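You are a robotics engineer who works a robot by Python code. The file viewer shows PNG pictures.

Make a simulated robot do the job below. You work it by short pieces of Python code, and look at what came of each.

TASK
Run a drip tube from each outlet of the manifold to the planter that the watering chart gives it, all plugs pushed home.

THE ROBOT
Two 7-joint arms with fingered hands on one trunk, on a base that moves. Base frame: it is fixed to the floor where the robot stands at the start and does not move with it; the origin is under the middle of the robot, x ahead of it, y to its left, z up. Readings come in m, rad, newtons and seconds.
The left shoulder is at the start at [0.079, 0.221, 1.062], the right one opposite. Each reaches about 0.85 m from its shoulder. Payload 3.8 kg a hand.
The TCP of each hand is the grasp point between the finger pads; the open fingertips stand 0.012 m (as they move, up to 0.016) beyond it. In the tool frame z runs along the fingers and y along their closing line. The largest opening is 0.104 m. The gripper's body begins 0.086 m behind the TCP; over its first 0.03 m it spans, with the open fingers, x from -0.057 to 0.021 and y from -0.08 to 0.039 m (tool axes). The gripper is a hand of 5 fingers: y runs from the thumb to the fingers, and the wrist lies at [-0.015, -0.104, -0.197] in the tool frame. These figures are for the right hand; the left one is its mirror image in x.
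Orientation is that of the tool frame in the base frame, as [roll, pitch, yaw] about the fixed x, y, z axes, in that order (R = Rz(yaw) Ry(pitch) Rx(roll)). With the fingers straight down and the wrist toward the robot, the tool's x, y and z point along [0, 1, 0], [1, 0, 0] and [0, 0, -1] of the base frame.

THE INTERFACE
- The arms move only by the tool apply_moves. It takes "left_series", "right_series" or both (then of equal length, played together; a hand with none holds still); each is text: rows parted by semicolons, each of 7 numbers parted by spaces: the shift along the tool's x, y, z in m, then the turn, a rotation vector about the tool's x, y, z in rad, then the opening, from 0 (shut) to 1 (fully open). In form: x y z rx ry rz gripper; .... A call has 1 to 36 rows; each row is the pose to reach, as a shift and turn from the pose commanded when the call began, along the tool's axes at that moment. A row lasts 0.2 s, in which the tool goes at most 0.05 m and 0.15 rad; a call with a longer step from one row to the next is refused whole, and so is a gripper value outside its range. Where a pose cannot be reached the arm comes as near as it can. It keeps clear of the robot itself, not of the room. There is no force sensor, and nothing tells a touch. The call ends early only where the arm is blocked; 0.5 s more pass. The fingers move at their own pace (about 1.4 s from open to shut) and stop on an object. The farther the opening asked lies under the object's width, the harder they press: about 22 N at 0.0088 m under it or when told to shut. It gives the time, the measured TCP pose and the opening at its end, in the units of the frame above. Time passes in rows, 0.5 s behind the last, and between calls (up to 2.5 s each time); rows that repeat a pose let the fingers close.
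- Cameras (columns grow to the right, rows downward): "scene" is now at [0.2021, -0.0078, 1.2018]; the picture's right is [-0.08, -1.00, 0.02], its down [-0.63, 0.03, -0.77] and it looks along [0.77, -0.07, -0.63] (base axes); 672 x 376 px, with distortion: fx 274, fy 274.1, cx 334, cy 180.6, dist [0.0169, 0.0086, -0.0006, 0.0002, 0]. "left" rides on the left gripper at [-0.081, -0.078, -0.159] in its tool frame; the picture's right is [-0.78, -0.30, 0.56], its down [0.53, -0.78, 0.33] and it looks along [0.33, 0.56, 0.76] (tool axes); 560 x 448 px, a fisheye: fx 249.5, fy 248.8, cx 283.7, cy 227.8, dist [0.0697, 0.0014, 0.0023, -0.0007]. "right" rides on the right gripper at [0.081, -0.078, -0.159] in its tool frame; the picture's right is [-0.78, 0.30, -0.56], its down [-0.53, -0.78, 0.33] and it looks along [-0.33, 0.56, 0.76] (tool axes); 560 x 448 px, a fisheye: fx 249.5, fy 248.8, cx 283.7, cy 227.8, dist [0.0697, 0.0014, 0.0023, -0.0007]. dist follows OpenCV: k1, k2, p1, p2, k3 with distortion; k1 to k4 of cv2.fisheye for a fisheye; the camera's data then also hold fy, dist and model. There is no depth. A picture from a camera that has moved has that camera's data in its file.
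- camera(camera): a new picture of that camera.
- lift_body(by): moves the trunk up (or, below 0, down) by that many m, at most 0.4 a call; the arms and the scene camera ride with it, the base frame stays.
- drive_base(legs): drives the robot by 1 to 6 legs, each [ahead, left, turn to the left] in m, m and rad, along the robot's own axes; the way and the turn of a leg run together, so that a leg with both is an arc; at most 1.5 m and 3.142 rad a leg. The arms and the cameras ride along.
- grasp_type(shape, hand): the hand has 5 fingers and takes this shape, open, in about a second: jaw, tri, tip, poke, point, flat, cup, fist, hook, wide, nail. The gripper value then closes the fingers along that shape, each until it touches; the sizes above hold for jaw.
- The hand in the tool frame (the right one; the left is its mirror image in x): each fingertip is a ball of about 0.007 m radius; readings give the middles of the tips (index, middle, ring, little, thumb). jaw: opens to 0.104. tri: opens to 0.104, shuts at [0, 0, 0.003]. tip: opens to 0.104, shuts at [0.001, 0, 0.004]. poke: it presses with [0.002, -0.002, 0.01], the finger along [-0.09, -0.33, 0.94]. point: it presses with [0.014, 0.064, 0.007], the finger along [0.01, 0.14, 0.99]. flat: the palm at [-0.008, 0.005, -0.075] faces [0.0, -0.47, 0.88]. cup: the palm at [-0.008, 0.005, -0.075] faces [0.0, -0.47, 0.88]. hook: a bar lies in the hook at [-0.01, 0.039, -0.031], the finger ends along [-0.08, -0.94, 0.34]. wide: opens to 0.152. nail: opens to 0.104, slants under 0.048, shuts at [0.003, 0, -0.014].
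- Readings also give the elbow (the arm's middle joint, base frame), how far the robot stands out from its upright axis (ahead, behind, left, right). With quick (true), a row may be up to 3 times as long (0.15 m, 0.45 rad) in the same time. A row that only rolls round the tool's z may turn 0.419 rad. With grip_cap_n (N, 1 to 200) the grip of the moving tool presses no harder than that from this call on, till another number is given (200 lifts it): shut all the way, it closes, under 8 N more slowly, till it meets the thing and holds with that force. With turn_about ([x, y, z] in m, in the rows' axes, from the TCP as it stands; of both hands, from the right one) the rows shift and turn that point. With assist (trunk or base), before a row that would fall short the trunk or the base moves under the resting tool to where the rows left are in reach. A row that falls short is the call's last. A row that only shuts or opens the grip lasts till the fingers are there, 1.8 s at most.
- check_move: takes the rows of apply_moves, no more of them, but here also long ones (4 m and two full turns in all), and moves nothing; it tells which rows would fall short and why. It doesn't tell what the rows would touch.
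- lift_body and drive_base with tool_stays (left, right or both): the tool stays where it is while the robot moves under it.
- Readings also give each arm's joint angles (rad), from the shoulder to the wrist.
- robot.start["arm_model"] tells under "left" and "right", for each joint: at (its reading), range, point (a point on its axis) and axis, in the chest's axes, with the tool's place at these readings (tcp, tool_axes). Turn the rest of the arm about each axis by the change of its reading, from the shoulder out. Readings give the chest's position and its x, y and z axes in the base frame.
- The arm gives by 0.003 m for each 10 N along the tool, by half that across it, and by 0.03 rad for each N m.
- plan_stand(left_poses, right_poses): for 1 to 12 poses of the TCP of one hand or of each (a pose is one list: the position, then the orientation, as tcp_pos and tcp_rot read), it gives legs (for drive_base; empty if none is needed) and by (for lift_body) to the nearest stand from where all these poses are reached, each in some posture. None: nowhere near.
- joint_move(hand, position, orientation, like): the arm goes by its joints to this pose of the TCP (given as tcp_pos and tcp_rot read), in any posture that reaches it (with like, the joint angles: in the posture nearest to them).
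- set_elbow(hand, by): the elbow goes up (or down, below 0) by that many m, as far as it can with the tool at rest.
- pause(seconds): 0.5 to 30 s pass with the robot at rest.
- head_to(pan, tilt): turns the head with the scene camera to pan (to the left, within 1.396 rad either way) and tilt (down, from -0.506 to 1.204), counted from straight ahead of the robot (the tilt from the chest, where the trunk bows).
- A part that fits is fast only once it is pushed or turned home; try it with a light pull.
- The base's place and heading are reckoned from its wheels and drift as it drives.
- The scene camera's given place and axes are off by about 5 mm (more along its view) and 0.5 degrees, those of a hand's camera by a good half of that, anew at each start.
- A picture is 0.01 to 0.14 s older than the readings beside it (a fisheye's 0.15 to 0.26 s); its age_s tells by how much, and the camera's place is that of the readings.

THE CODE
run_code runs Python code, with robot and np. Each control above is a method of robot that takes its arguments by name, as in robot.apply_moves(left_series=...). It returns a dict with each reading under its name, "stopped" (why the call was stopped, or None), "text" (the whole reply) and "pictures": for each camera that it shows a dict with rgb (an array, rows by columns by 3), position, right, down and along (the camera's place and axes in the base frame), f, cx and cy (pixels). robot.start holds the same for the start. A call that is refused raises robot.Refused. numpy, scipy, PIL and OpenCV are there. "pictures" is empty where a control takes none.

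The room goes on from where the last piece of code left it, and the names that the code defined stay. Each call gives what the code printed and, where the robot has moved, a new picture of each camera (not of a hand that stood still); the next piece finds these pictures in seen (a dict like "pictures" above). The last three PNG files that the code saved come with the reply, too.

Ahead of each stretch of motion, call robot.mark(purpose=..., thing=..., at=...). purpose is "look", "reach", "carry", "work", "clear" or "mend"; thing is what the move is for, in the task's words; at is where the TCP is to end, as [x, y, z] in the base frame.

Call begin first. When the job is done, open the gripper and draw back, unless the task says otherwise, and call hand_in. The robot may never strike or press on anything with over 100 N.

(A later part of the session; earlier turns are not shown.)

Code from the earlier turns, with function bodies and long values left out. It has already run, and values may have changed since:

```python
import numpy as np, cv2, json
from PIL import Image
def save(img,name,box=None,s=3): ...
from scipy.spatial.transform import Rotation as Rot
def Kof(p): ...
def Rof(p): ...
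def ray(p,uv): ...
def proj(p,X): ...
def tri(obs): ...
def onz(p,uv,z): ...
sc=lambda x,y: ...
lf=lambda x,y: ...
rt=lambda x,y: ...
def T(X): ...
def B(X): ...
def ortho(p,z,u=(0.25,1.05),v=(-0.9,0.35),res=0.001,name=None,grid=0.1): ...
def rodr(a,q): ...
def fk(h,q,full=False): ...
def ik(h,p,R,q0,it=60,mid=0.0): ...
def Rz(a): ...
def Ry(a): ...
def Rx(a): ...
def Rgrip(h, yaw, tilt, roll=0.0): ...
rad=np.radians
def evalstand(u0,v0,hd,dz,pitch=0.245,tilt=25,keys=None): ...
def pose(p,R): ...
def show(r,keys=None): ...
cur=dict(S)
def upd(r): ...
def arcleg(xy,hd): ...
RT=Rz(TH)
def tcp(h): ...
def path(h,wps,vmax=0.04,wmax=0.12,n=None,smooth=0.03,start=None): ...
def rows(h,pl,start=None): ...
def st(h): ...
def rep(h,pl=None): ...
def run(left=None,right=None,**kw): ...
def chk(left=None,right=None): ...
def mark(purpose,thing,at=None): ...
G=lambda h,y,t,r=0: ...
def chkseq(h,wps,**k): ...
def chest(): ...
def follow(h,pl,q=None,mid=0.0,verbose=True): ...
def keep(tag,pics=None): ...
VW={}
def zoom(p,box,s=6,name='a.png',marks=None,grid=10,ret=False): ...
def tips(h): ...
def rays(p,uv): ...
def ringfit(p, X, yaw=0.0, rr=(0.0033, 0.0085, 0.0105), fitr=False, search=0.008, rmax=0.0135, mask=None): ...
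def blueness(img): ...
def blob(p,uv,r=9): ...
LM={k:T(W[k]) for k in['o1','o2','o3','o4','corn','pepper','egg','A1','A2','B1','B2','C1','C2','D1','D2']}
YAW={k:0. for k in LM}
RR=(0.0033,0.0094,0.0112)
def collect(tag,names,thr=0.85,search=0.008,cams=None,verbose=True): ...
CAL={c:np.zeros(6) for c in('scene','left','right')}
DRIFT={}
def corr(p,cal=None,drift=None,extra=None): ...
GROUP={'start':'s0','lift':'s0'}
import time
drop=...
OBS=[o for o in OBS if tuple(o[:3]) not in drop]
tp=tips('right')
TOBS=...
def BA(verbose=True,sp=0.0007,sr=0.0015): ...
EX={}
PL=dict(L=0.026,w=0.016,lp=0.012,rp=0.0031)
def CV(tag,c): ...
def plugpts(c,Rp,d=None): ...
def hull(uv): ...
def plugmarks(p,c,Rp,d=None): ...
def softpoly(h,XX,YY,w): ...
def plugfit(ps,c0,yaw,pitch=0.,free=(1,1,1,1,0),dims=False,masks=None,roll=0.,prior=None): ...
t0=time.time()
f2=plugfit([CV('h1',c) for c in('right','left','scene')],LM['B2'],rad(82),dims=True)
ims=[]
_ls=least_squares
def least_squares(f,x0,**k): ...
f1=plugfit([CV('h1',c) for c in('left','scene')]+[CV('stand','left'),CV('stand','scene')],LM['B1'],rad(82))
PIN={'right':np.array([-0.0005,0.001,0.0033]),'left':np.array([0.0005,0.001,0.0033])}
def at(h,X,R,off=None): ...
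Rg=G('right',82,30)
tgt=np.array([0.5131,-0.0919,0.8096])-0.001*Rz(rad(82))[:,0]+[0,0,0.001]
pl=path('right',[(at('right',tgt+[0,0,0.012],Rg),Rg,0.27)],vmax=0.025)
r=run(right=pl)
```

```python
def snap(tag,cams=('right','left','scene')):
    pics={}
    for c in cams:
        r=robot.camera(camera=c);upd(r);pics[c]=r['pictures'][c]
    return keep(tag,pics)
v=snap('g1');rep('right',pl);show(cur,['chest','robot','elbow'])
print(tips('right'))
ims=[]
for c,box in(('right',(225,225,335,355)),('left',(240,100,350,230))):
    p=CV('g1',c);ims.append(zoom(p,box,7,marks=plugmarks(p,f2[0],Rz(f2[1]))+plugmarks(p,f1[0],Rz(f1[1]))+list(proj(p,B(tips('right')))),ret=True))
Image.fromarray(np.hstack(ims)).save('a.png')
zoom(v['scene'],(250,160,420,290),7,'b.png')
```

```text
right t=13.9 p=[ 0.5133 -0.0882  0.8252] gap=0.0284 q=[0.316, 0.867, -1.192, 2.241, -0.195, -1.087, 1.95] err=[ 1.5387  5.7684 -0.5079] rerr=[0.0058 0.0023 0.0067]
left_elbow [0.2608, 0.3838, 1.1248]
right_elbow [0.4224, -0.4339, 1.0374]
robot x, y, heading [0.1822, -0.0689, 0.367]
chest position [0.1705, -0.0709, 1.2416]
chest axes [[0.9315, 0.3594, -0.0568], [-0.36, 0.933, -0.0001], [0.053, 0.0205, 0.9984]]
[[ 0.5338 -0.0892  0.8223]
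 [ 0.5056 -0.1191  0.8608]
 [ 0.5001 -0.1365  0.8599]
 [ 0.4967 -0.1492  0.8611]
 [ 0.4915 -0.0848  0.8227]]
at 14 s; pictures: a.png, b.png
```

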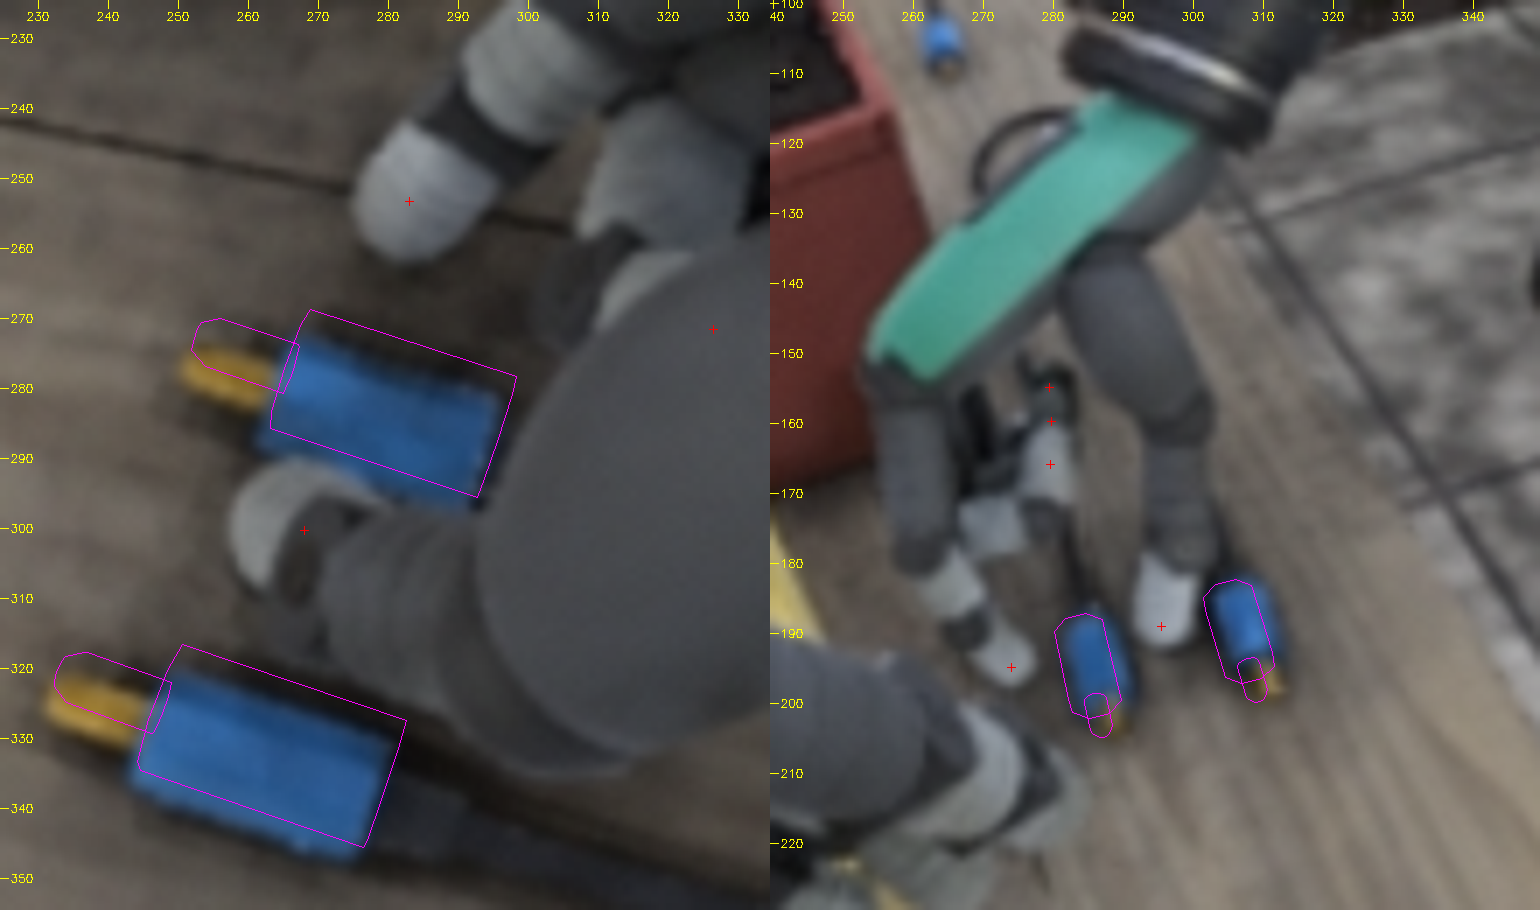

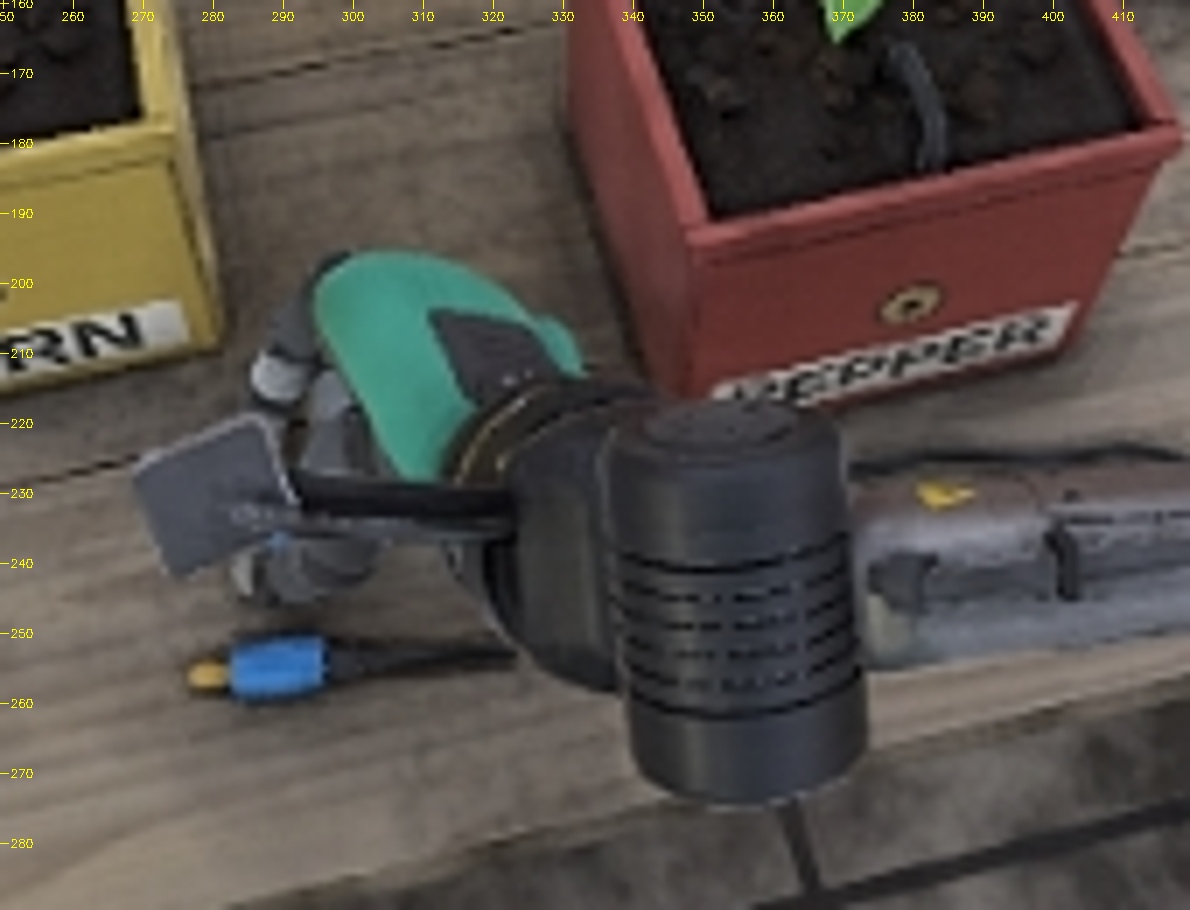

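```python
def ringfit(p,X,yaw=0.,rr=RR,search=0.006,rmax=0.0135,mask=None,ret_more=False):
    n=B(Rz(yaw)[:,0]);a=B(Rz(yaw)[:,1]);b=np.array([0,0,1.]);Xb=B(X);o=np.array(p['position'])
    R=rmax+search
    c=proj(p,[Xb+R*(i*a+j*b) for i in(-1,1) for j in(-1,1)])
    x0,y0=np.floor(c.min(0)).astype(int)-2;x1,y1=np.ceil(c.max(0)).astype(int)+3
    H,Wd=p['rgb'].shape[:2]
    if x0<0 or y0<0 or x1>Wd or y1>H: return None
    ss=3;xs=x0+(np.arange((x1-x0)*ss)+.5)/ss-.5;ys=y0+(np.arange((y1-y0)*ss)+.5)/ss-.5
    XX,YY=np.meshgrid(xs,ys);d=rays(p,np.c_[XX.ravel(),YY.ravel()]);Q=o+d*(((Xb-o)@n)/(d@n))[:,None]-Xb
    A=(Q@a).reshape(XX.shape).astype(np.float32);Bc=(Q@b).reshape(XX.shape).astype(np.float32);img=p['rgb'][y0:y1,x0:x1].astype(np.float32)
    dn=lambda m:cv2.resize(m,(x1-x0,y1-y0),interpolation=cv2.INTER_AREA);sg=(0.35 if p['cam']=='scene' else 0.72)*ss
    q=np.array(rr,np.float32)
    def res(x,sel=None):
        r=np.hypot(A-np.float32(x[0]*1e-3),Bc-np.float32(x[1]*1e-3))
        if sel is None:
            sel=dn(r)<rmax
            if mask is not None: sel=sel&mask[y0:y1,x0:x1]
        if sel.sum()<12: return np.zeros(1),0,sel,np.zeros((4,3))
        M=dn(cv2.GaussianBlur(np.clip((q-r[...,None])/np.float32(8e-4)+np.float32(.5),0,1),(0,0),sg))[sel].astype(float)
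        M=np.c_[M,np.ones(len(M))];y=img[sel].astype(float);co=np.linalg.solve(M.T@M+1e-6*np.eye(4),M.T@y);e=y-M@co
        return e.ravel(),1-(e**2).sum()/((y-y.mean(0))**2).sum(),sel,co
    best=None;g=np.arange(-search*1e3,search*1e3+.1,2)
    for i in g:
        for j in g:
            e,s_,sel,co=res([i,j])
            if co[1,0]>10 and co[0,0]<0 and(best is None or s_>best[0]): best=(s_,[i,j])
    if best is None: return None
    x=np.array(best[1],float)
    for k in range(8):
        if k<4: sel=res(x)[2]
        e=res(x,sel)[0];J=np.array([(res(x+h,sel)[0]-res(x-h,sel)[0])/0.4 for h in np.eye(2)*0.2]).T
        x=x-np.clip(np.linalg.lstsq(J,e,rcond=None)[0],-1,1)
    return proj(p,Xb+x[0]*1e-3*a+x[1]*1e-3*b),res(x,sel)[1],x
t0=time.time();collect('g1',['o1','o2','o3','o4','corn','pepper','egg','beans','A1','A2','B2','C1','C2','D1'],search=0.006);print(time.time()-t0)
BA(sp=0.001,sr=0.0025)
```

```text
g1 right  o1(-1.3,1.8|0.99) o2(-1.3,1.8|0.99) o3(-1.2,1.7|0.99) o4(-1.3,1.7|0.97) corn(-1.9,3.4|0.98) A1(-0.8,3.1) A2(-0.4,3.1) B2(-2.0,2.8)
g1 left  o4(1.5,-0.2|0.94) A2(2.4,0.3) B2(1.2,-1.2) C2(1.2,-0.8) D1(0.7,-0.3)
g1 scene  o1(0.2,0.2|0.97) o2(0.2,0.1|0.96) o3(0.2,0.2|0.97) o4(0.2,0.1|0.96) corn(0.2,0.2|0.87) pepper(0.2,0.4|0.87) egg(0.6,0.0|0.91) A1(0.4,0.4) A2(0.2,0.3) B2(0.0,0.4) C1(0.2,0.3) C2(0.3,0.0) D1(0.5,-0.1)
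2.4344682693481445
cost 45.219944635960225 497
scene [ 0.0023  0.0008  0.0044 -0.0012 -0.007  -0.0022]
left [-0.0016  0.0023 -0.001  -0.0012 -0.0002  0.0022]
right [ 0.0009 -0.0014 -0.0012 -0.0046  0.0009  0.0027]
{'s0': array([-0.0047,  0.0005,  0.0017])}
A1 [0.5648 0.1592 0.8087]
A2 [0.5618 0.116  0.8085]
B1 [ 0.5104 -0.0908  0.8086]
B2 [ 0.4674 -0.085   0.8088]
C1 [ 0.5081 -0.4585  0.8088]
C2 [ 0.4649 -0.4528  0.8086]
D1 [ 0.8148 -0.3551  0.8089]
D2 [ 0.7747 -0.3724  0.8087]
beans [ 0.778  -0.0695  0.8618]
corn [ 0.5776 -0.0152  0.8621]
egg [ 0.6388 -0.5294  0.8621]
o1 [ 0.8643 -0.2097  0.854 ]
o2 [ 0.8642 -0.2595  0.854 ]
o3 [ 0.8639 -0.3093  0.854 ]
o4 [ 0.8635 -0.359   0.854 ]
pepper [ 0.5127 -0.2848  0.8619]
('g1', 'left') rms 0.33 [ 0.121  -0.394  -0.3194  0.7044 -0.9913  1.0621]
('g1', 'right') rms 0.08 [ 0.6009 -0.6127  1.2115  1.5718 -1.1163 -0.5664]
('g1', 'scene') rms 0.09 [ 0.0562 -0.0762  0.0363  0.6332  0.2134 -0.1052]
('h1', 'left') rms 0.13 [-0.1376  0.2366  0.1317  0.6948  0.4078 -0.034 ]
('h1', 'right') rms 0.04 [-0.529   0.358   0.4147  0.9834  0.1191 -0.0706]
('h1', 'scene') rms 0.09 [-0.0037 -0.182  -0.0184  0.3172  0.0009  0.2205]
('lift', 'left') rms 0.10 [-0.8416 -0.4211  1.0298 -1.9795 -0.0921 -0.3016]
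('lift', 'right') rms 0.09 [-0.1015 -0.437   0.3013 -0.6856 -0.0466  0.4848]
('lift', 'scene') rms 0.17 [-0.1074  0.3516 -0.2155 -1.0012  0.0822 -0.3043]
('stand', 'left') rms 0.11 [ 0.4227  0.5648 -0.6948  1.3072 -1.1285 -0.0369]
('stand', 'right') rms 0.10 [ 0.2158 -0.2976 -0.1763 -1.052  -0.3412 -1.7472]
('stand', 'scene') rms 0.09 [-0.1422  0.028  -0.1068  0.5175 -0.4512  0.0524]
('stand2', 'left') rms 0.13 [-0.2749  0.0508 -0.3765 -0.1518  1.2335 -1.751 ]
('stand2', 'right') rms 0.17 [ 0.1485 -0.3026 -0.1278 -1.9906 -1.1323  0.8766]
('stand2', 'scene') rms 0.14 [ 0.2195 -0.0954 -0.1755  0.2033  0.295   0.3136]
('start', 'left') rms 0.09 [0.0564 0.2548 0.3771 0.5351 0.2271 0.2389]
('start', 'right') rms 0.10 [ 1.0806  0.4071 -0.5785  0.7893  1.0658 -1.0552]
('start', 'scene') rms 0.13 [-0.0344 -0.1581  0.3235 -0.1349  0.0222  0.0029]
at 14 s; pictures: none, as the robot has not moved
```

```python
def fixpt(tag,h,X,ex=None):
    ex=EX.get((tag,h),np.zeros(6)) if ex is None else ex;c=np.array(VW[tag][h]['position']);Xb=np.array(X)@RT.T
    return (c+ex[:3]+(Xb-c)@Rot.from_rotvec(ex[3:]).as_matrix().T)@RT
def truepose(tag,h):
    p,R=VW[tag][h]['tcp'];ex=EX.get((tag,h),np.zeros(6));return fixpt(tag,h,p),RT.T@Rot.from_rotvec(ex[3:]).as_matrix()@RT@R
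def ball(p,X,r=0.007):
    Xb=B(X);d=Xb-p['position'];d/=np.linalg.norm(d);a=np.cross(d,[0.3,0.5,0.8]);a/=np.linalg.norm(a);b=np.cross(d,a);t=np.linspace(0,2*np.pi,40)
    return proj(p,Xb+r*(np.outer(np.cos(t),a)+np.outer(np.sin(t),b)))
TIPS={'g1':{'right':tips('right')}}
p_,R_=VW['h1']['right']['tcp'];TIPS['h1']={'right':tp}
ims=[]
for tag,c,box,s in(('g1','right',(250,235,305,320),10),('g1','left',(262,170,317,212),10),('h1','left',(248,150,303,193),10)):
    p=CV(tag,c);tt=fixpt(tag,'right',TIPS[tag]['right'])
    ims.append(zoom(p,box,s,marks=plugmarks(p,LM['B1'],Rz(rad(82)))+[ball(p,tt[0]),ball(p,tt[4])],ret=True,grid=5))
Image.fromarray(np.hstack([ims[0],np.vstack(ims[1:])])).resize((1650,1275)).save('a.png')
print(fixpt('g1','right',TIPS['g1']['right'])[[0,4]],LM['B1'])
```

```text
[[ 0.5345 -0.0898  0.8236]
 [ 0.4922 -0.0853  0.824 ]] [ 0.5104 -0.0908  0.8086]
at 14 s; pictures: a.png
```

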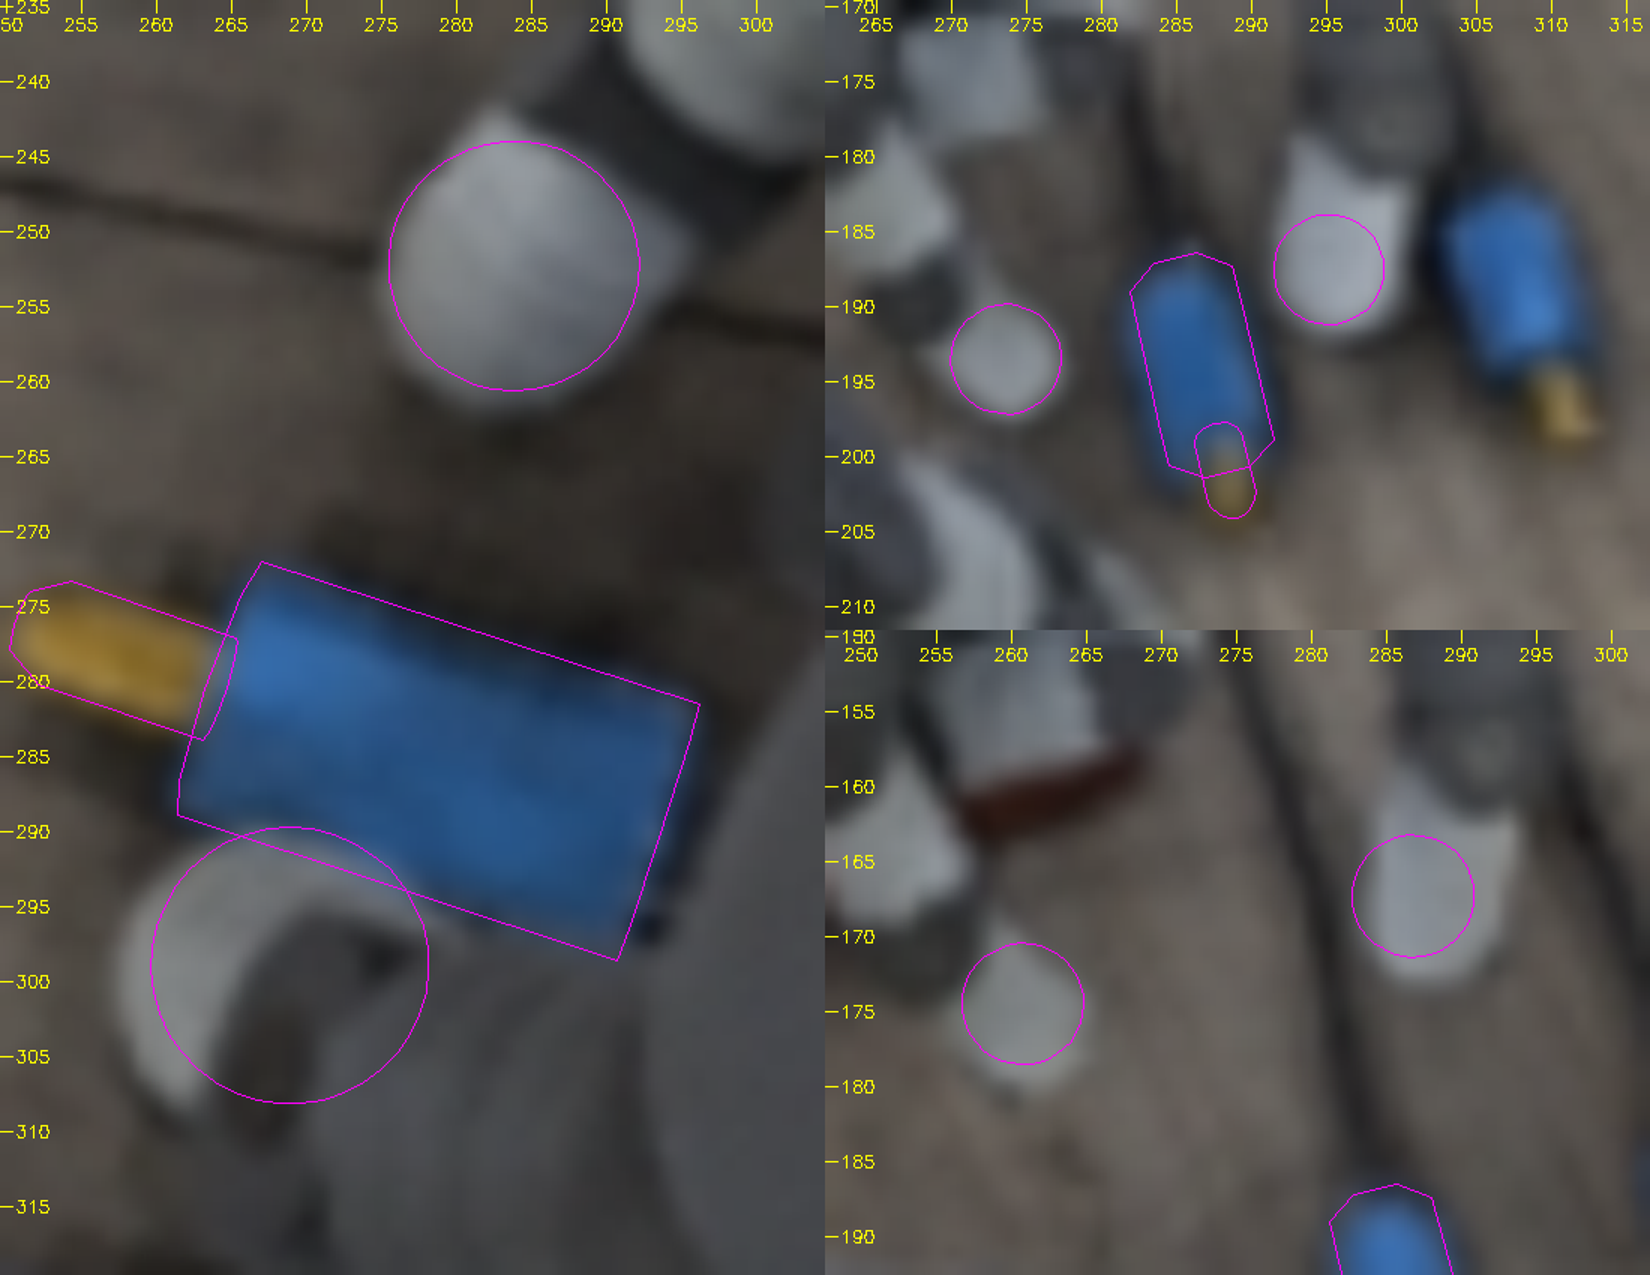

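```python
def rel(h,d,R=None,g=None,**k):
    p,R0=tcp(h);return path(h,[(p+np.array(d),R0 if R is None else R,g)],**k)
p0=tcp('right')[0]
pl=rel('right',[-0.0037,-0.0045,-0.0128],vmax=0.008)
mark('reach','drip tube',pl[-1][0]);r=run(right=pl);print(tcp('right')[0]-p0);show(r,['right_fingertips'])
def locate(tag,cam,names,search=0.004,sp=0.001,sr=0.0025,thr=0.85,extra=[],verbose=True):
    n0=len(OBS);collect(tag,names,cams=[cam],search=search,thr=thr,verbose=verbose);os=OBS[n0:]+[[tag,cam,k,np.array(uv),s] for k,uv,s in extra]
    OBS.extend(os[len(OBS)-n0:])
    if not os: EX[(tag,cam)]=np.zeros(6);return
    X=np.array([LM[o[2]] for o in os])@RT.T;uv=np.array([o[3] for o in os]);sg=np.array([o[4] for o in os])*0.3;pr=np.array([sp]*3+[sr]*3)
    f=lambda z:np.r_[((np.atleast_2d(proj(corr(VW[tag][cam],extra=z*pr),X))-uv)/sg[:,None]).ravel(),z]
    s=least_squares(f,np.zeros(6),loss='soft_l1',f_scale=2);EX[(tag,cam)]=s.x*pr
    if verbose: print(' ex',EX[(tag,cam)]*1000,'res',np.round(np.abs(s.fun[:-6].reshape(-1,2)*sg[:,None]).max(1),1))
SOCK=['o1','o2','o3','o4','corn','pepper','egg','beans']
def look(tag,h,names,cams=('right','left','scene'),**k):
    snap(tag,cams);TIPS[tag]={x:tips(x) for x in('left','right')}
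    for c in cams: locate(tag,c,names,**k)
    return fixpt(tag,h,TIPS[tag][h])
tt=look('g2','right',SOCK+['A1','A2','B2','C1','C2','D1']);print(tt[[0,4]],tt[[0,4]].mean(0)-LM['B1'])
ims=[]
for c,box,s in(('right',(245,235,315,320),10),('left',(255,160,325,245),10)):
    p=CV('g2',c);ims.append(zoom(p,box,s,marks=plugmarks(p,LM['B1'],Rz(rad(82)))+[ball(p,tt[0]),ball(p,tt[4])],ret=True,grid=5))
Image.fromarray(np.hstack(ims)).save('a.png')
```

```text
right t=14.8 p=[ 0.5087 -0.0936  0.8122] gap=0.0284 q=[0.29, 0.876, -1.197, 2.218, -0.232, -1.054, 1.97] err=[-0.9345 -0.9048 -0.2   ] rerr=[-0. -0. -0.]
[-0.0046 -0.0054 -0.013 ]
right_fingertips [[0.0, 0.0204, 0.0033], [-0.0094, -0.0037, -0.0467], [-0.0254, -0.0068, -0.055], [-0.036, -0.0085, -0.0626], [-0.0009, -0.0221, 0.0025]]
g2 right  o1(-1.4,1.1|0.99) o2(-1.4,1.1|0.99) o3(-1.4,1.0|0.99) corn(-1.5,3.0|0.97) A1(-0.5,2.6) A2(-0.5,2.7) B2(-2.1,1.8)
 ex [ 1.1421 -1.0849  2.0401  1.8118 -1.1424 -1.7826] res [0.1 0.  0.  0.2 0.2 0.3 0.4]
g2 left  o4(0.6,-0.5|0.95) A2(0.8,0.3) B2(0.1,-0.5) C2(0.3,-0.3) D1(0.0,-0.3)
 ex [ 0.4595 -0.3343 -0.2328  0.7342 -0.6332  1.2013] res [0.3 0.4 0.4 0.1 0.3]
g2 scene  o1(0.1,0.0|0.97) o2(0.1,-0.0|0.96) o3(0.0,0.0|0.97) o4(0.0,-0.1|0.96) corn(0.1,0.0|0.87) pepper(0.1,0.1|0.86) egg(0.2,-0.1|0.92) A1(0.2,0.1) A2(-0.0,-0.0) B2(-0.0,0.1) C1(-0.0,0.1) C2(0.1,-0.3) D1(0.4,-0.2)
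 ex [ 0.1284 -0.1256 -0.0377  0.5276  0.1269  0.0067] res [0.1 0.  0.1 0.  0.  0.1 0.  0.1 0.1 0.1 0.1 0.2 0.3]
[[ 0.5303 -0.0958  0.8115]
 [ 0.488  -0.0913  0.8118]] [-0.0013 -0.0028  0.003 ]
at 15 s; pictures: scene, right, a.png
```

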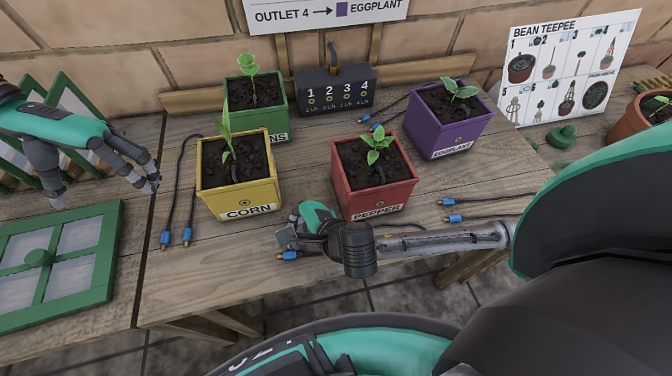

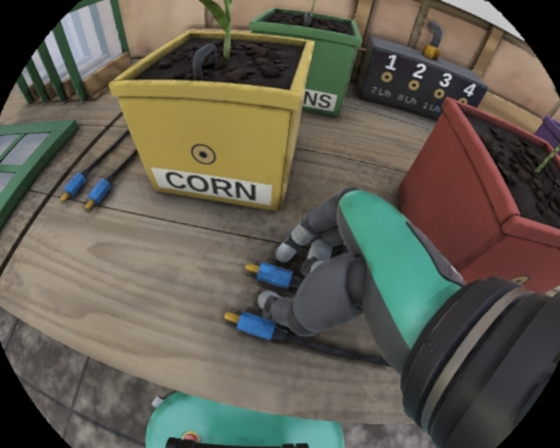

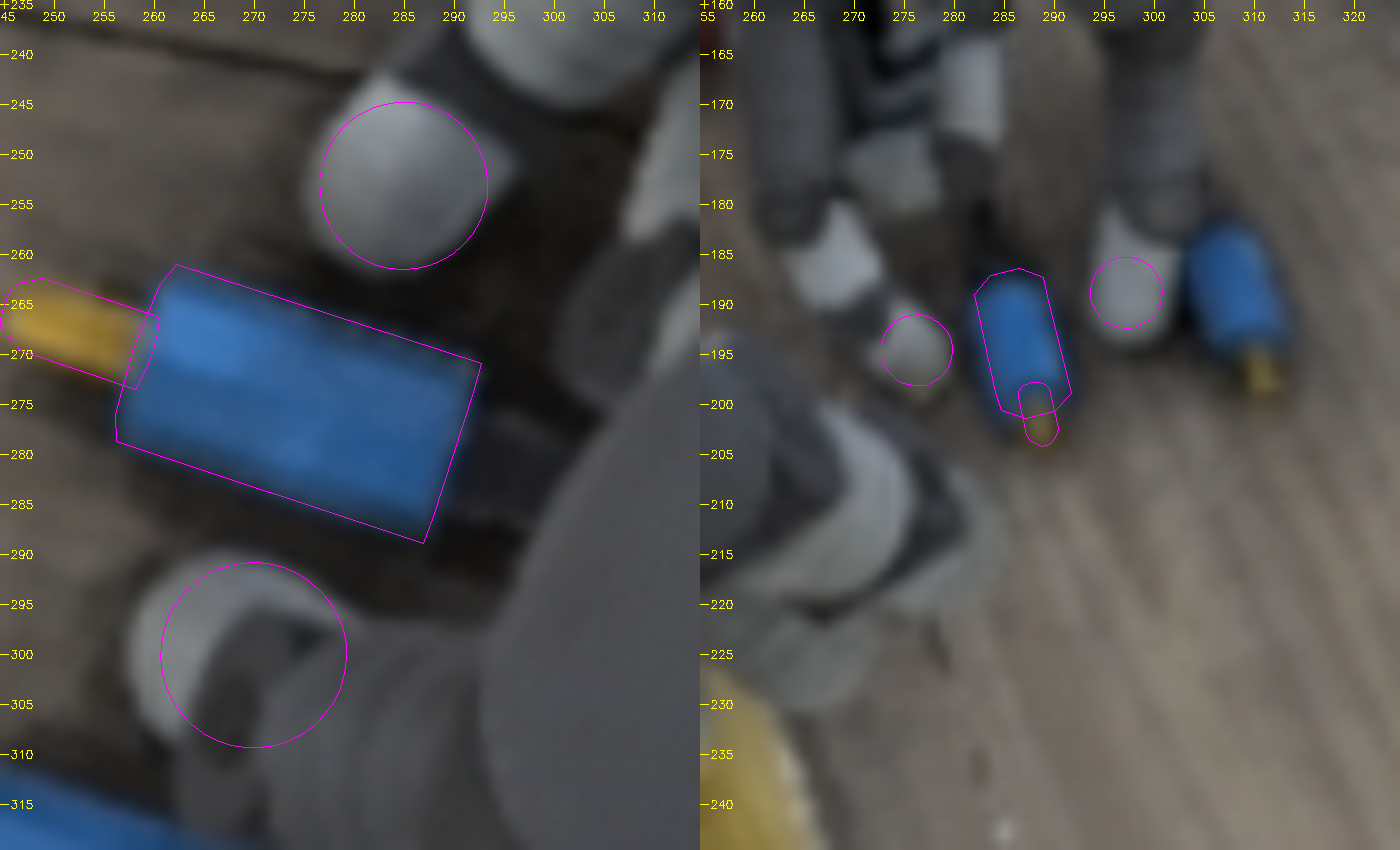

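```python
for h in('right','left'):
    for t in VW:
        p=VW[t].get(h)
        if p is None or 'tcp' not in p: continue
        pp,R=p['tcp'];print(h,t,R.T@(T(p['position'])-pp),Rot.from_matrix(R.T@RT.T@Rof(p)).as_rotvec())
p,R=tcp('right');pl=[(p+[0.0004,0.0003,-0.0008],R,0.2),(p+[0.0004,0.0003,-0.0008],R,0.0)]
mark('reach','drip tube',pl[-1][0]);r=run(right=pl);show(r,['right_fingertips'])
tt=look('g3','right',SOCK+['A1','A2','B2','C1','C2','D1']);print(tt[[0,4]],tt[[0,4]].mean(0)-LM['B1'])
ims=[]
for c,box,s in(('right',(240,235,310,320),10),('left',(255,160,325,245),10)):
    p=CV('g3',c);ims.append(zoom(p,box,s,marks=plugmarks(p,LM['B1'],Rz(rad(82)))+[ball(p,tt[0]),ball(p,tt[4])],ret=True,grid=5))
Image.fromarray(np.hstack(ims)).save('a.png')
```

```text
right h1 [ 0.08   -0.0769 -0.1602] [-0.6729  0.6687  2.509 ]
right g1 [ 0.0808 -0.0794 -0.1602] [-0.6742  0.6723  2.5072]
right g2 [ 0.0811 -0.0787 -0.1589] [-0.6731  0.673   2.5052]
left h1 [-0.0826 -0.0762 -0.1584] [-0.6773 -0.6736 -2.5054]
left g1 [-0.0827 -0.0758 -0.1585] [-0.6765 -0.6708 -2.5056]
left g2 [-0.0826 -0.0759 -0.1585] [-0.6766 -0.6707 -2.5055]
right t=16.2 p=[ 0.5097 -0.093   0.8124] gap=0.0160 q=[0.291, 0.876, -1.196, 2.215, -0.23, -1.051, 1.97] err=[0.6379 0.3106 1.    ] rerr=[0. 0. 0.]
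right_fingertips [[-0.0001, 0.0103, 0.0034], [-0.0081, -0.0031, -0.0575], [-0.0246, -0.0065, -0.0643], [-0.0355, -0.0068, -0.0688], [0.0007, -0.0121, 0.0019]]
g3 right  o1(-0.2,-0.0|0.99) o2(-0.2,0.0|1.00) o3(-0.2,0.0|0.99) corn(-0.2,0.4|0.96) A1(-0.3,0.6) A2(-0.0,0.6) B2(-0.5,0.1)
 ex [ 0.2379 -0.2692  0.2953  0.768   0.1877 -0.478 ] res [0.1 0.  0.  0.1 0.2 0.2 0.2]
g3 left  o4(0.6,-0.3|0.94) A2(0.6,0.3) B2(0.0,-0.6) C2(0.3,-0.1) D1(-0.2,-0.3)
 ex [ 0.2596 -0.1158 -0.2878  0.2414 -0.5806  1.0244] res [0.4 0.4 0.5 0.2 0.4]
g3 scene  o1(0.1,-0.0|0.97) o2(0.1,-0.1|0.96) o3(0.0,-0.0|0.97) o4(0.0,-0.1|0.96) corn(0.1,-0.0|0.88) pepper(0.2,-0.0|0.87) egg(0.2,-0.1|0.92) A1(0.2,-0.0) A2(0.1,-0.0) B2(-0.0,0.0) C1(0.0,-0.0) C2(0.2,-0.4) D1(0.4,-0.2)
 ex [ 0.0712 -0.0764 -0.0856  0.582   0.1996 -0.0221] res [0.  0.  0.1 0.1 0.  0.1 0.  0.  0.  0.2 0.1 0.3 0.3]
[[ 0.5203 -0.0929  0.8097]
 [ 0.4981 -0.09    0.8114]] [-0.0012 -0.0007  0.002 ]
at 16 s; pictures: scene, right, a.png
```

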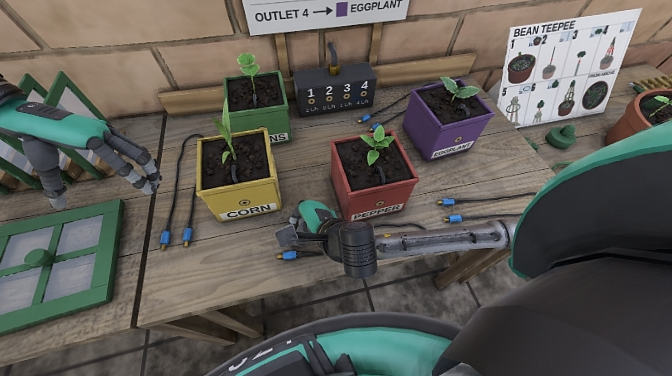

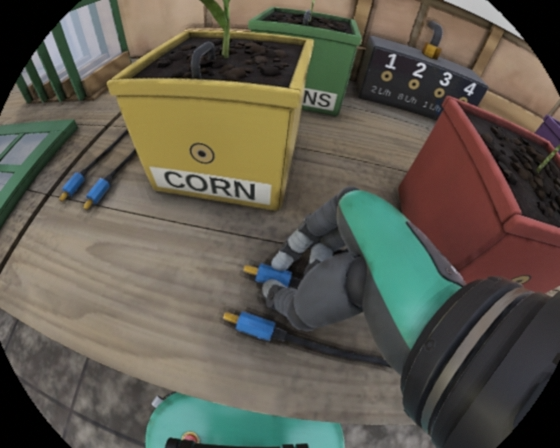

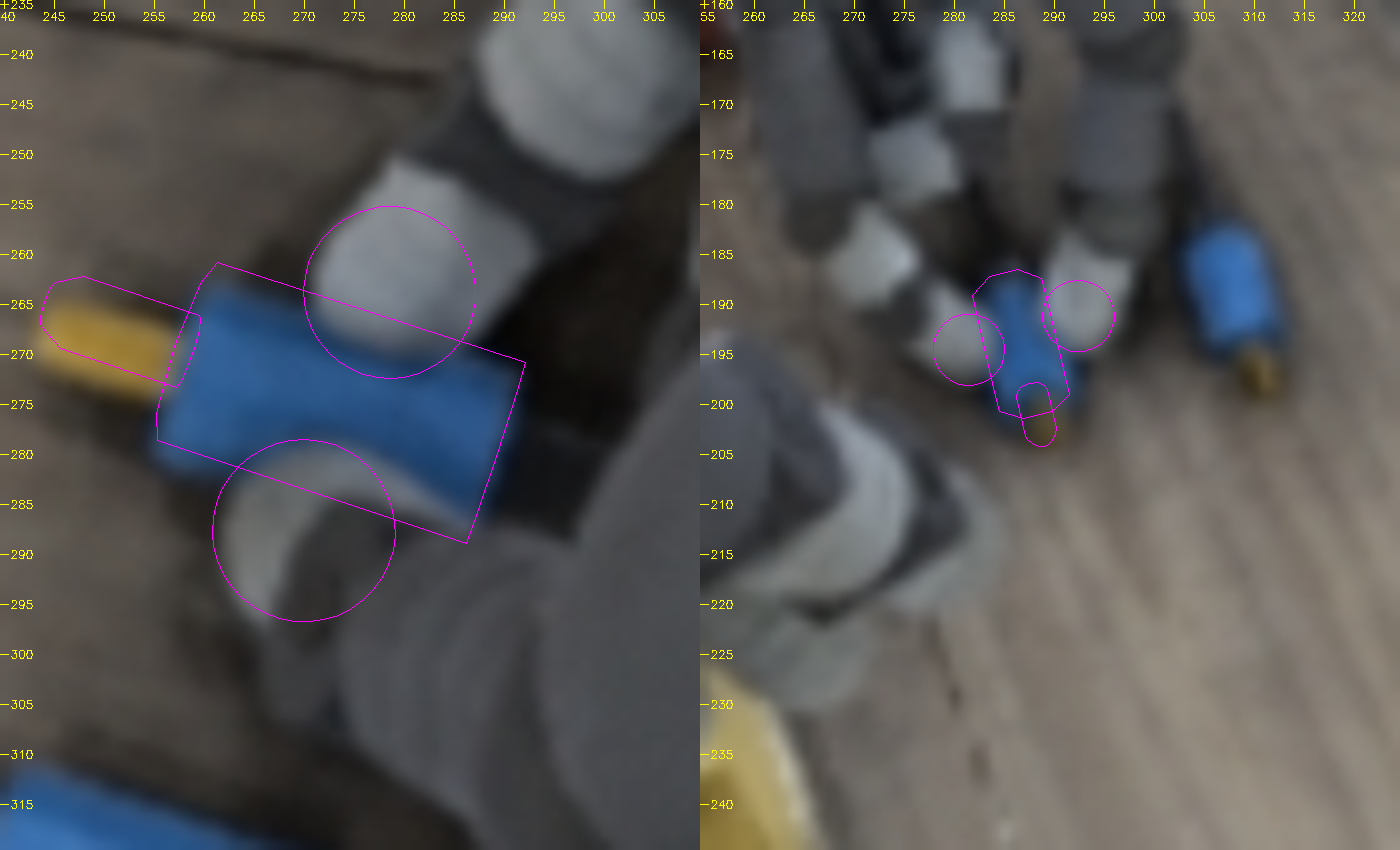

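```python
HM=[[(0,0.0103,0.0034,.007),(0.002,0.022,-0.011,.008),(0.005,0.032,-0.027,.009),(0.011,0.030,-0.072,.012)],
[(0.0007,-0.012,0.002,.008),(0,-0.024,-0.018,.009),(0.001,-0.033,-0.048,.011),(0.004,-0.028,-0.078,.017),(0.0,-0.03,-0.1,.018)],
[(-0.010,0.030,-0.072,.012),(-0.010,0.018,-0.026,.009),(-0.009,-0.004,-0.035,.008),(-0.008,-0.003,-0.0575,.007)],
[(-0.028,0.027,-0.075,.012),(-0.028,0.015,-0.032,.009),(-0.026,-0.006,-0.042,.008),(-0.025,-0.0065,-0.064,.007)],
[(-0.046,0.020,-0.08,.012),(-0.044,0.010,-0.04,.009),(-0.04,-0.008,-0.047,.008),(-0.0355,-0.007,-0.069,.007)],
[(0.011,0.028,-0.074,.012),(0.005,-0.005,-0.098,.014),(0.0,-0.035,-0.115,.016)],[(-0.046,0.02,-0.08,.012),(-0.043,-0.01,-0.098,.014),(-0.032,-0.035,-0.115,.016)],[(-0.015,0.028,-0.074,.012),(-0.015,-0.005,-0.098,.016),(-0.015,-0.035,-0.115,.018)],
[(-0.015,-0.058,-0.136,.034),(-0.015,-0.104,-0.197,.036)],[(0.085,-0.086,-0.170,.024),(0.0,-0.09,-0.175,.008)]]
def spheres(h,opening=0.0):
    o=[]
    for j,ch in enumerate(HM):
        ch=np.array(ch,float)
        if j==0: ch[:,1]+=opening*np.array([1,0.8,0.55,0])
        if j==1: ch[:,1]-=opening*np.array([1,0.8,0.5,0.2,0])
        for a,b in zip(ch[:-1],ch[1:]):
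            n=max(2,int(np.linalg.norm(a[:3]-b[:3])/0.008)+1)
            o+=[np.r_[a+(b-a)*t,j] for t in np.linspace(0,1,n)]
    o=np.array(o)
    if h=='left': o[:,0]*=-1
    return o
PARTS=['index','thumb','middle','ring','little','palm','palm','palm','wrist','camera']
BOX={}
def setboxes():
    for k in('corn','pepper','egg','beans'):
        c=LM[k]+Rz(YAW[k])@[0.065,0,0];BOX[k]=(np.r_[c[:2],0.8615],np.array([0.066,0.066,0.0625]),YAW[k]);BOX[k+'rim']=(np.r_[c[:2],0.919],np.array([0.0695,0.0695,0.007]),YAW[k])
        BOX[k+'plant']=(np.r_[c[:2],0.965 if k!='corn' else 0.99],np.array([0.04,0.04,0.04 if k!='corn' else 0.07]),0)
    c=(LM['o2']+LM['o3'])/2;BOX['man']=(np.r_[c[0]+0.04,c[1],0.857],np.array([0.04,0.107,0.056]),0);BOX['valve']=(np.r_[c[0]+0.045,c[1],0.94],np.array([0.015,0.015,0.04]),0)
    BOX['table']=(np.array([0.7,-0.2,0.7515]),np.array([0.29,1.2,0.05]),0);BOX['wall']=(np.array([1.0,-0.2,1.0]),np.array([0.055,1.2,0.6]),0)
    BOX['frame']=(np.array([0.58,0.45,0.815]),np.array([0.12,0.21,0.02]),0);BOX['frames']=(np.array([0.84,0.5,0.88]),np.array([0.08,0.21,0.1]),0)
setboxes()
def clear(h,p,R,opening=0.,skip=()):
    s=spheres(h,opening);X=p+s[:,:3]@R.T;out=[]
    for k,(c,e,y) in BOX.items():
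        if k in skip: continue
        q=np.abs((X-c)@Rz(y))-e;d=np.linalg.norm(np.maximum(q,0),axis=1)+np.minimum(q.max(1),0)-s[:,3];i=d.argmin();out.append((round(float(d[i]),4),k,PARTS[int(s[i,4])]))
    return sorted(out)
def clearpath(h,pl,opening=0.,skip=('table',)):
    for i,(p,R,g) in enumerate(pl): print(i+1,np.round(p,3),clear(h,p,R,opening,skip)[:2])
pp,RR_=truepose('g3','right');s=spheres('right');X=pp+s[:,:3]@RR_.T
ims=[]
for c,box,sc_ in(('left',(235,40,365,220),5),('scene',(255,150,400,330),5)):
    p=CV('g3',c);ims.append(zoom(p,box,sc_,marks=[ball(p,x,r) for x,r in zip(X[::2],s[::2,3])],ret=True))
Image.fromarray(np.hstack(ims)).save('a.png')
p=CV('stand','left');mk=[]
for k,(c,e,y) in BOX.items():
    if k.endswith('rim') or k=='man': mk.append(proj(p,B(c+np.array([[1,1,1],[1,-1,1],[-1,-1,1],[-1,1,1],[1,1,1]])*e@Rz(y).T)))
zoom(p,(310,130,560,400),4,'b.png',marks=mk)
```

```text
at 16 s; pictures: a.png, b.png
```

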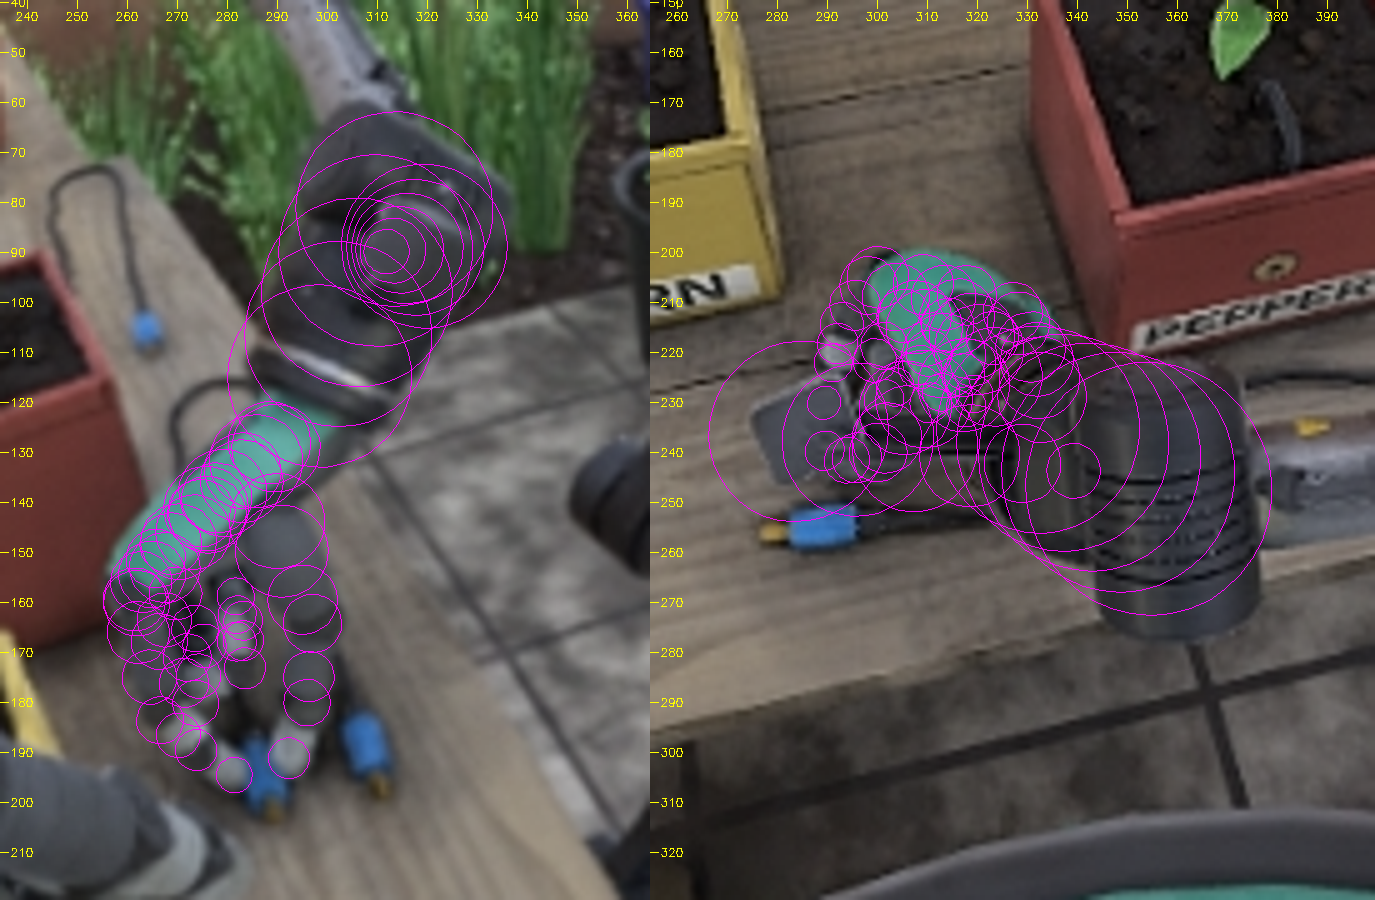

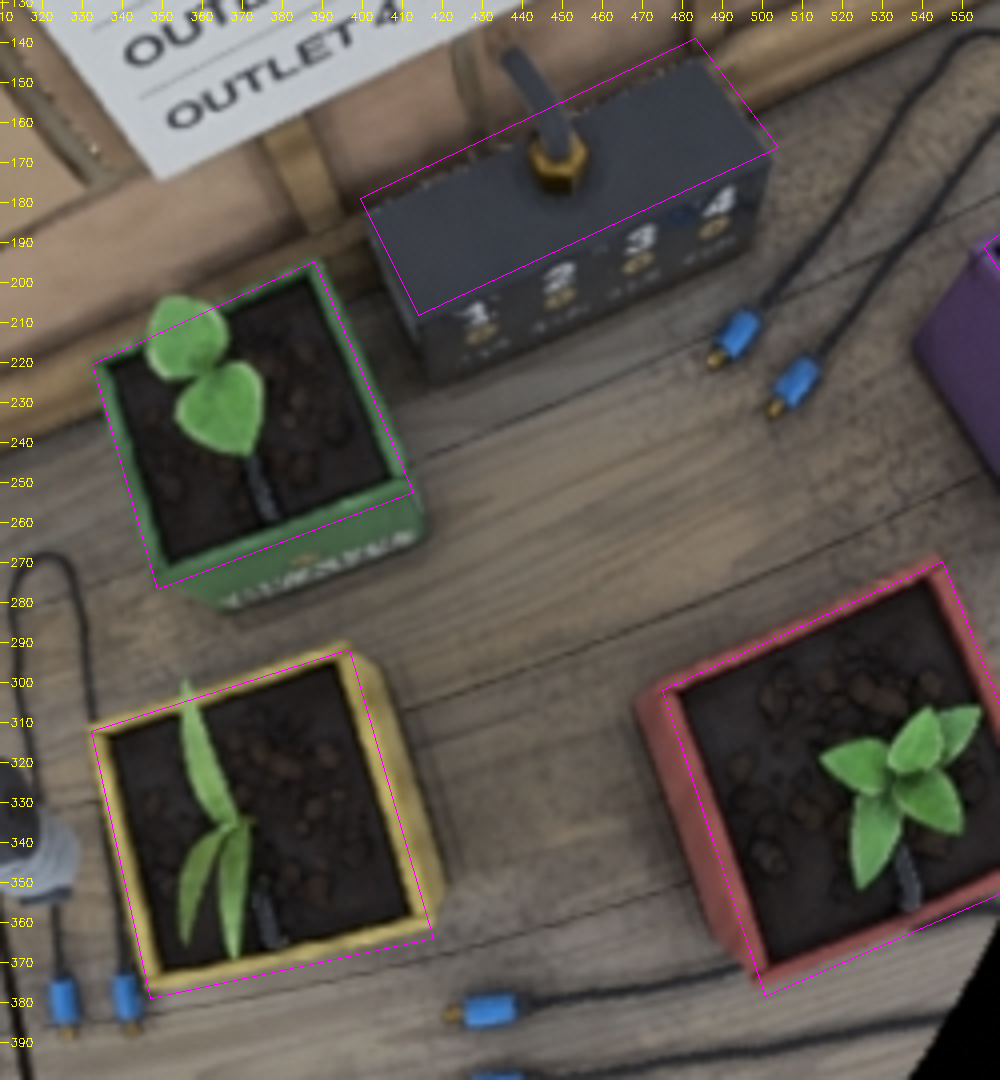

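```python
for k in list(BOX):
    if k[:3] in('cor','pep','egg','bea'): BOX[k][0][0]+=0.002
def campose(p): return T(p['position']),RT.T@Rof(p)
def fmask(p,polys=(),circs=()):
    m=np.ones(p['rgb'].shape[:2],np.uint8)
    for q in polys: cv2.fillPoly(m,[np.round(np.array(q)).astype(np.int32)],0)
    for x,y,r in circs: cv2.circle(m,(int(round(x)),int(round(y))),int(round(r)),0,-1)
    return m>0
MR=fmask(VW['g3']['right'],polys=[[(270,262),(278,245),(300,245),(300,262),(287,272)],[(262,290),(280,281),(296,285),(296,260),(330,260),(330,330),(262,330)]],circs=[(279,263,10),(270,288,11)])
p=CV('g3','right')
f=plugfit([p],np.r_[LM['B1'][:2]-[0.001,0],0.8086],rad(82),free=(1,1,0,1,0),masks=[MR]);print(f[0],np.degrees(f[1]),f[4])
def inhand(p,c,Rp):
    o,Rc=campose(p);return Rc.T@(c-o),Rc.T@Rp
def fromhand(p,ih):
    o,Rc=campose(p);return o+Rc@ih[0],Rc@ih[1]
IH=inhand(p,f[0],Rz(f[1]));print(IH[0])
zoom(p,(235,235,315,310),12,'a.png',marks=plugmarks(p,f[0],Rz(f[1])),grid=5)
pp,R=tcp('right')
pl=path('right',[(pp+[0,0,0.035],R),([0.525,-0.12,0.875],G('right',55,30)),([0.555,-0.15,0.89],G('right',5,30))],wmax=0.125,vmax=0.03)
clearpath('right',pl);chk(right=pl)
for k in('o1','o2','o3','o4'):
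    print(k,clear('right',LM[k]-[0.0125,0,0]-G('right',0,30)@[0,0,0.001],G('right',0,30))[:4])
```

```text
[ 0.5089 -0.0909  0.8086] 83.23261642113957 0.7863847389083735
[-0.0082  0.0388  0.196 ]
1 [ 0.51  -0.093  0.819] [(0.0303, 'pepper', 'palm'), (0.037, 'corn', 'index')]
2 [ 0.511 -0.095  0.838] [(0.0291, 'pepper', 'palm'), (0.0293, 'pepperrim', 'palm')]
3 [ 0.513 -0.099  0.853] [(0.0227, 'pepperrim', 'palm'), (0.0249, 'pepper', 'little')]
4 [ 0.517 -0.106  0.861] [(0.016, 'pepperrim', 'little'), (0.0194, 'pepper', 'little')]
5 [ 0.521 -0.113  0.868] [(0.0118, 'pepperrim', 'little'), (0.0163, 'pepper', 'little')]
6 [ 0.525 -0.119  0.874] [(0.0115, 'pepperrim', 'little'), (0.0164, 'pepper', 'little')]
7 [ 0.529 -0.124  0.877] [(0.0142, 'pepperrim', 'little'), (0.0191, 'pepper', 'little')]
8 [ 0.534 -0.129  0.879] [(0.0149, 'pepperrim', 'ring'), (0.0193, 'pepper', 'ring')]
9 [ 0.538 -0.133  0.881] [(0.0158, 'pepperrim', 'ring'), (0.0205, 'pepper', 'ring')]
10 [ 0.542 -0.137  0.884] [(0.0177, 'pepperrim', 'ring'), (0.0226, 'pepper', 'ring')]
11 [ 0.546 -0.141  0.886] [(0.0203, 'pepperrim', 'ring'), (0.0253, 'pepper', 'ring')]
12 [ 0.551 -0.146  0.888] [(0.0233, 'pepperrim', 'ring'), (0.0283, 'pepper', 'ring')]
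13 [ 0.554 -0.149  0.889] [(0.0234, 'pepperrim', 'index'), (0.0269, 'pepper', 'index')]
14 [ 0.555 -0.15   0.89 ] [(0.0226, 'pepperrim', 'index'), (0.0261, 'pepper', 'index')]
every row is in reach
right fingertips at the last pose, as now bent (base frame): [[0.579, -0.051, 0.887], [0.539, -0.048, 0.935], [0.522, -0.051, 0.933], [0.509, -0.054, 0.931], [0.572, -0.029, 0.888]]
o1 [(0.0032, 'man', 'thumb'), (0.0075, 'beansrim', 'wrist'), (0.0081, 'beansplant', 'camera'), (0.0111, 'beans', 'wrist')]
o2 [(0.0033, 'man', 'thumb'), (0.0392, 'beansrim', 'wrist'), (0.0434, 'table', 'index'), (0.0437, 'beans', 'wrist')]
o3 [(0.0035, 'man', 'thumb'), (0.0434, 'table', 'index'), (0.0508, 'valve', 'thumb'), (0.0777, 'beansrim', 'wrist')]
o4 [(0.0039, 'man', 'thumb'), (0.0434, 'table', 'index'), (0.0539, 'eggrim', 'ring'), (0.0582, 'egg', 'ring')]
at 16 s; pictures: scene, a.png
```

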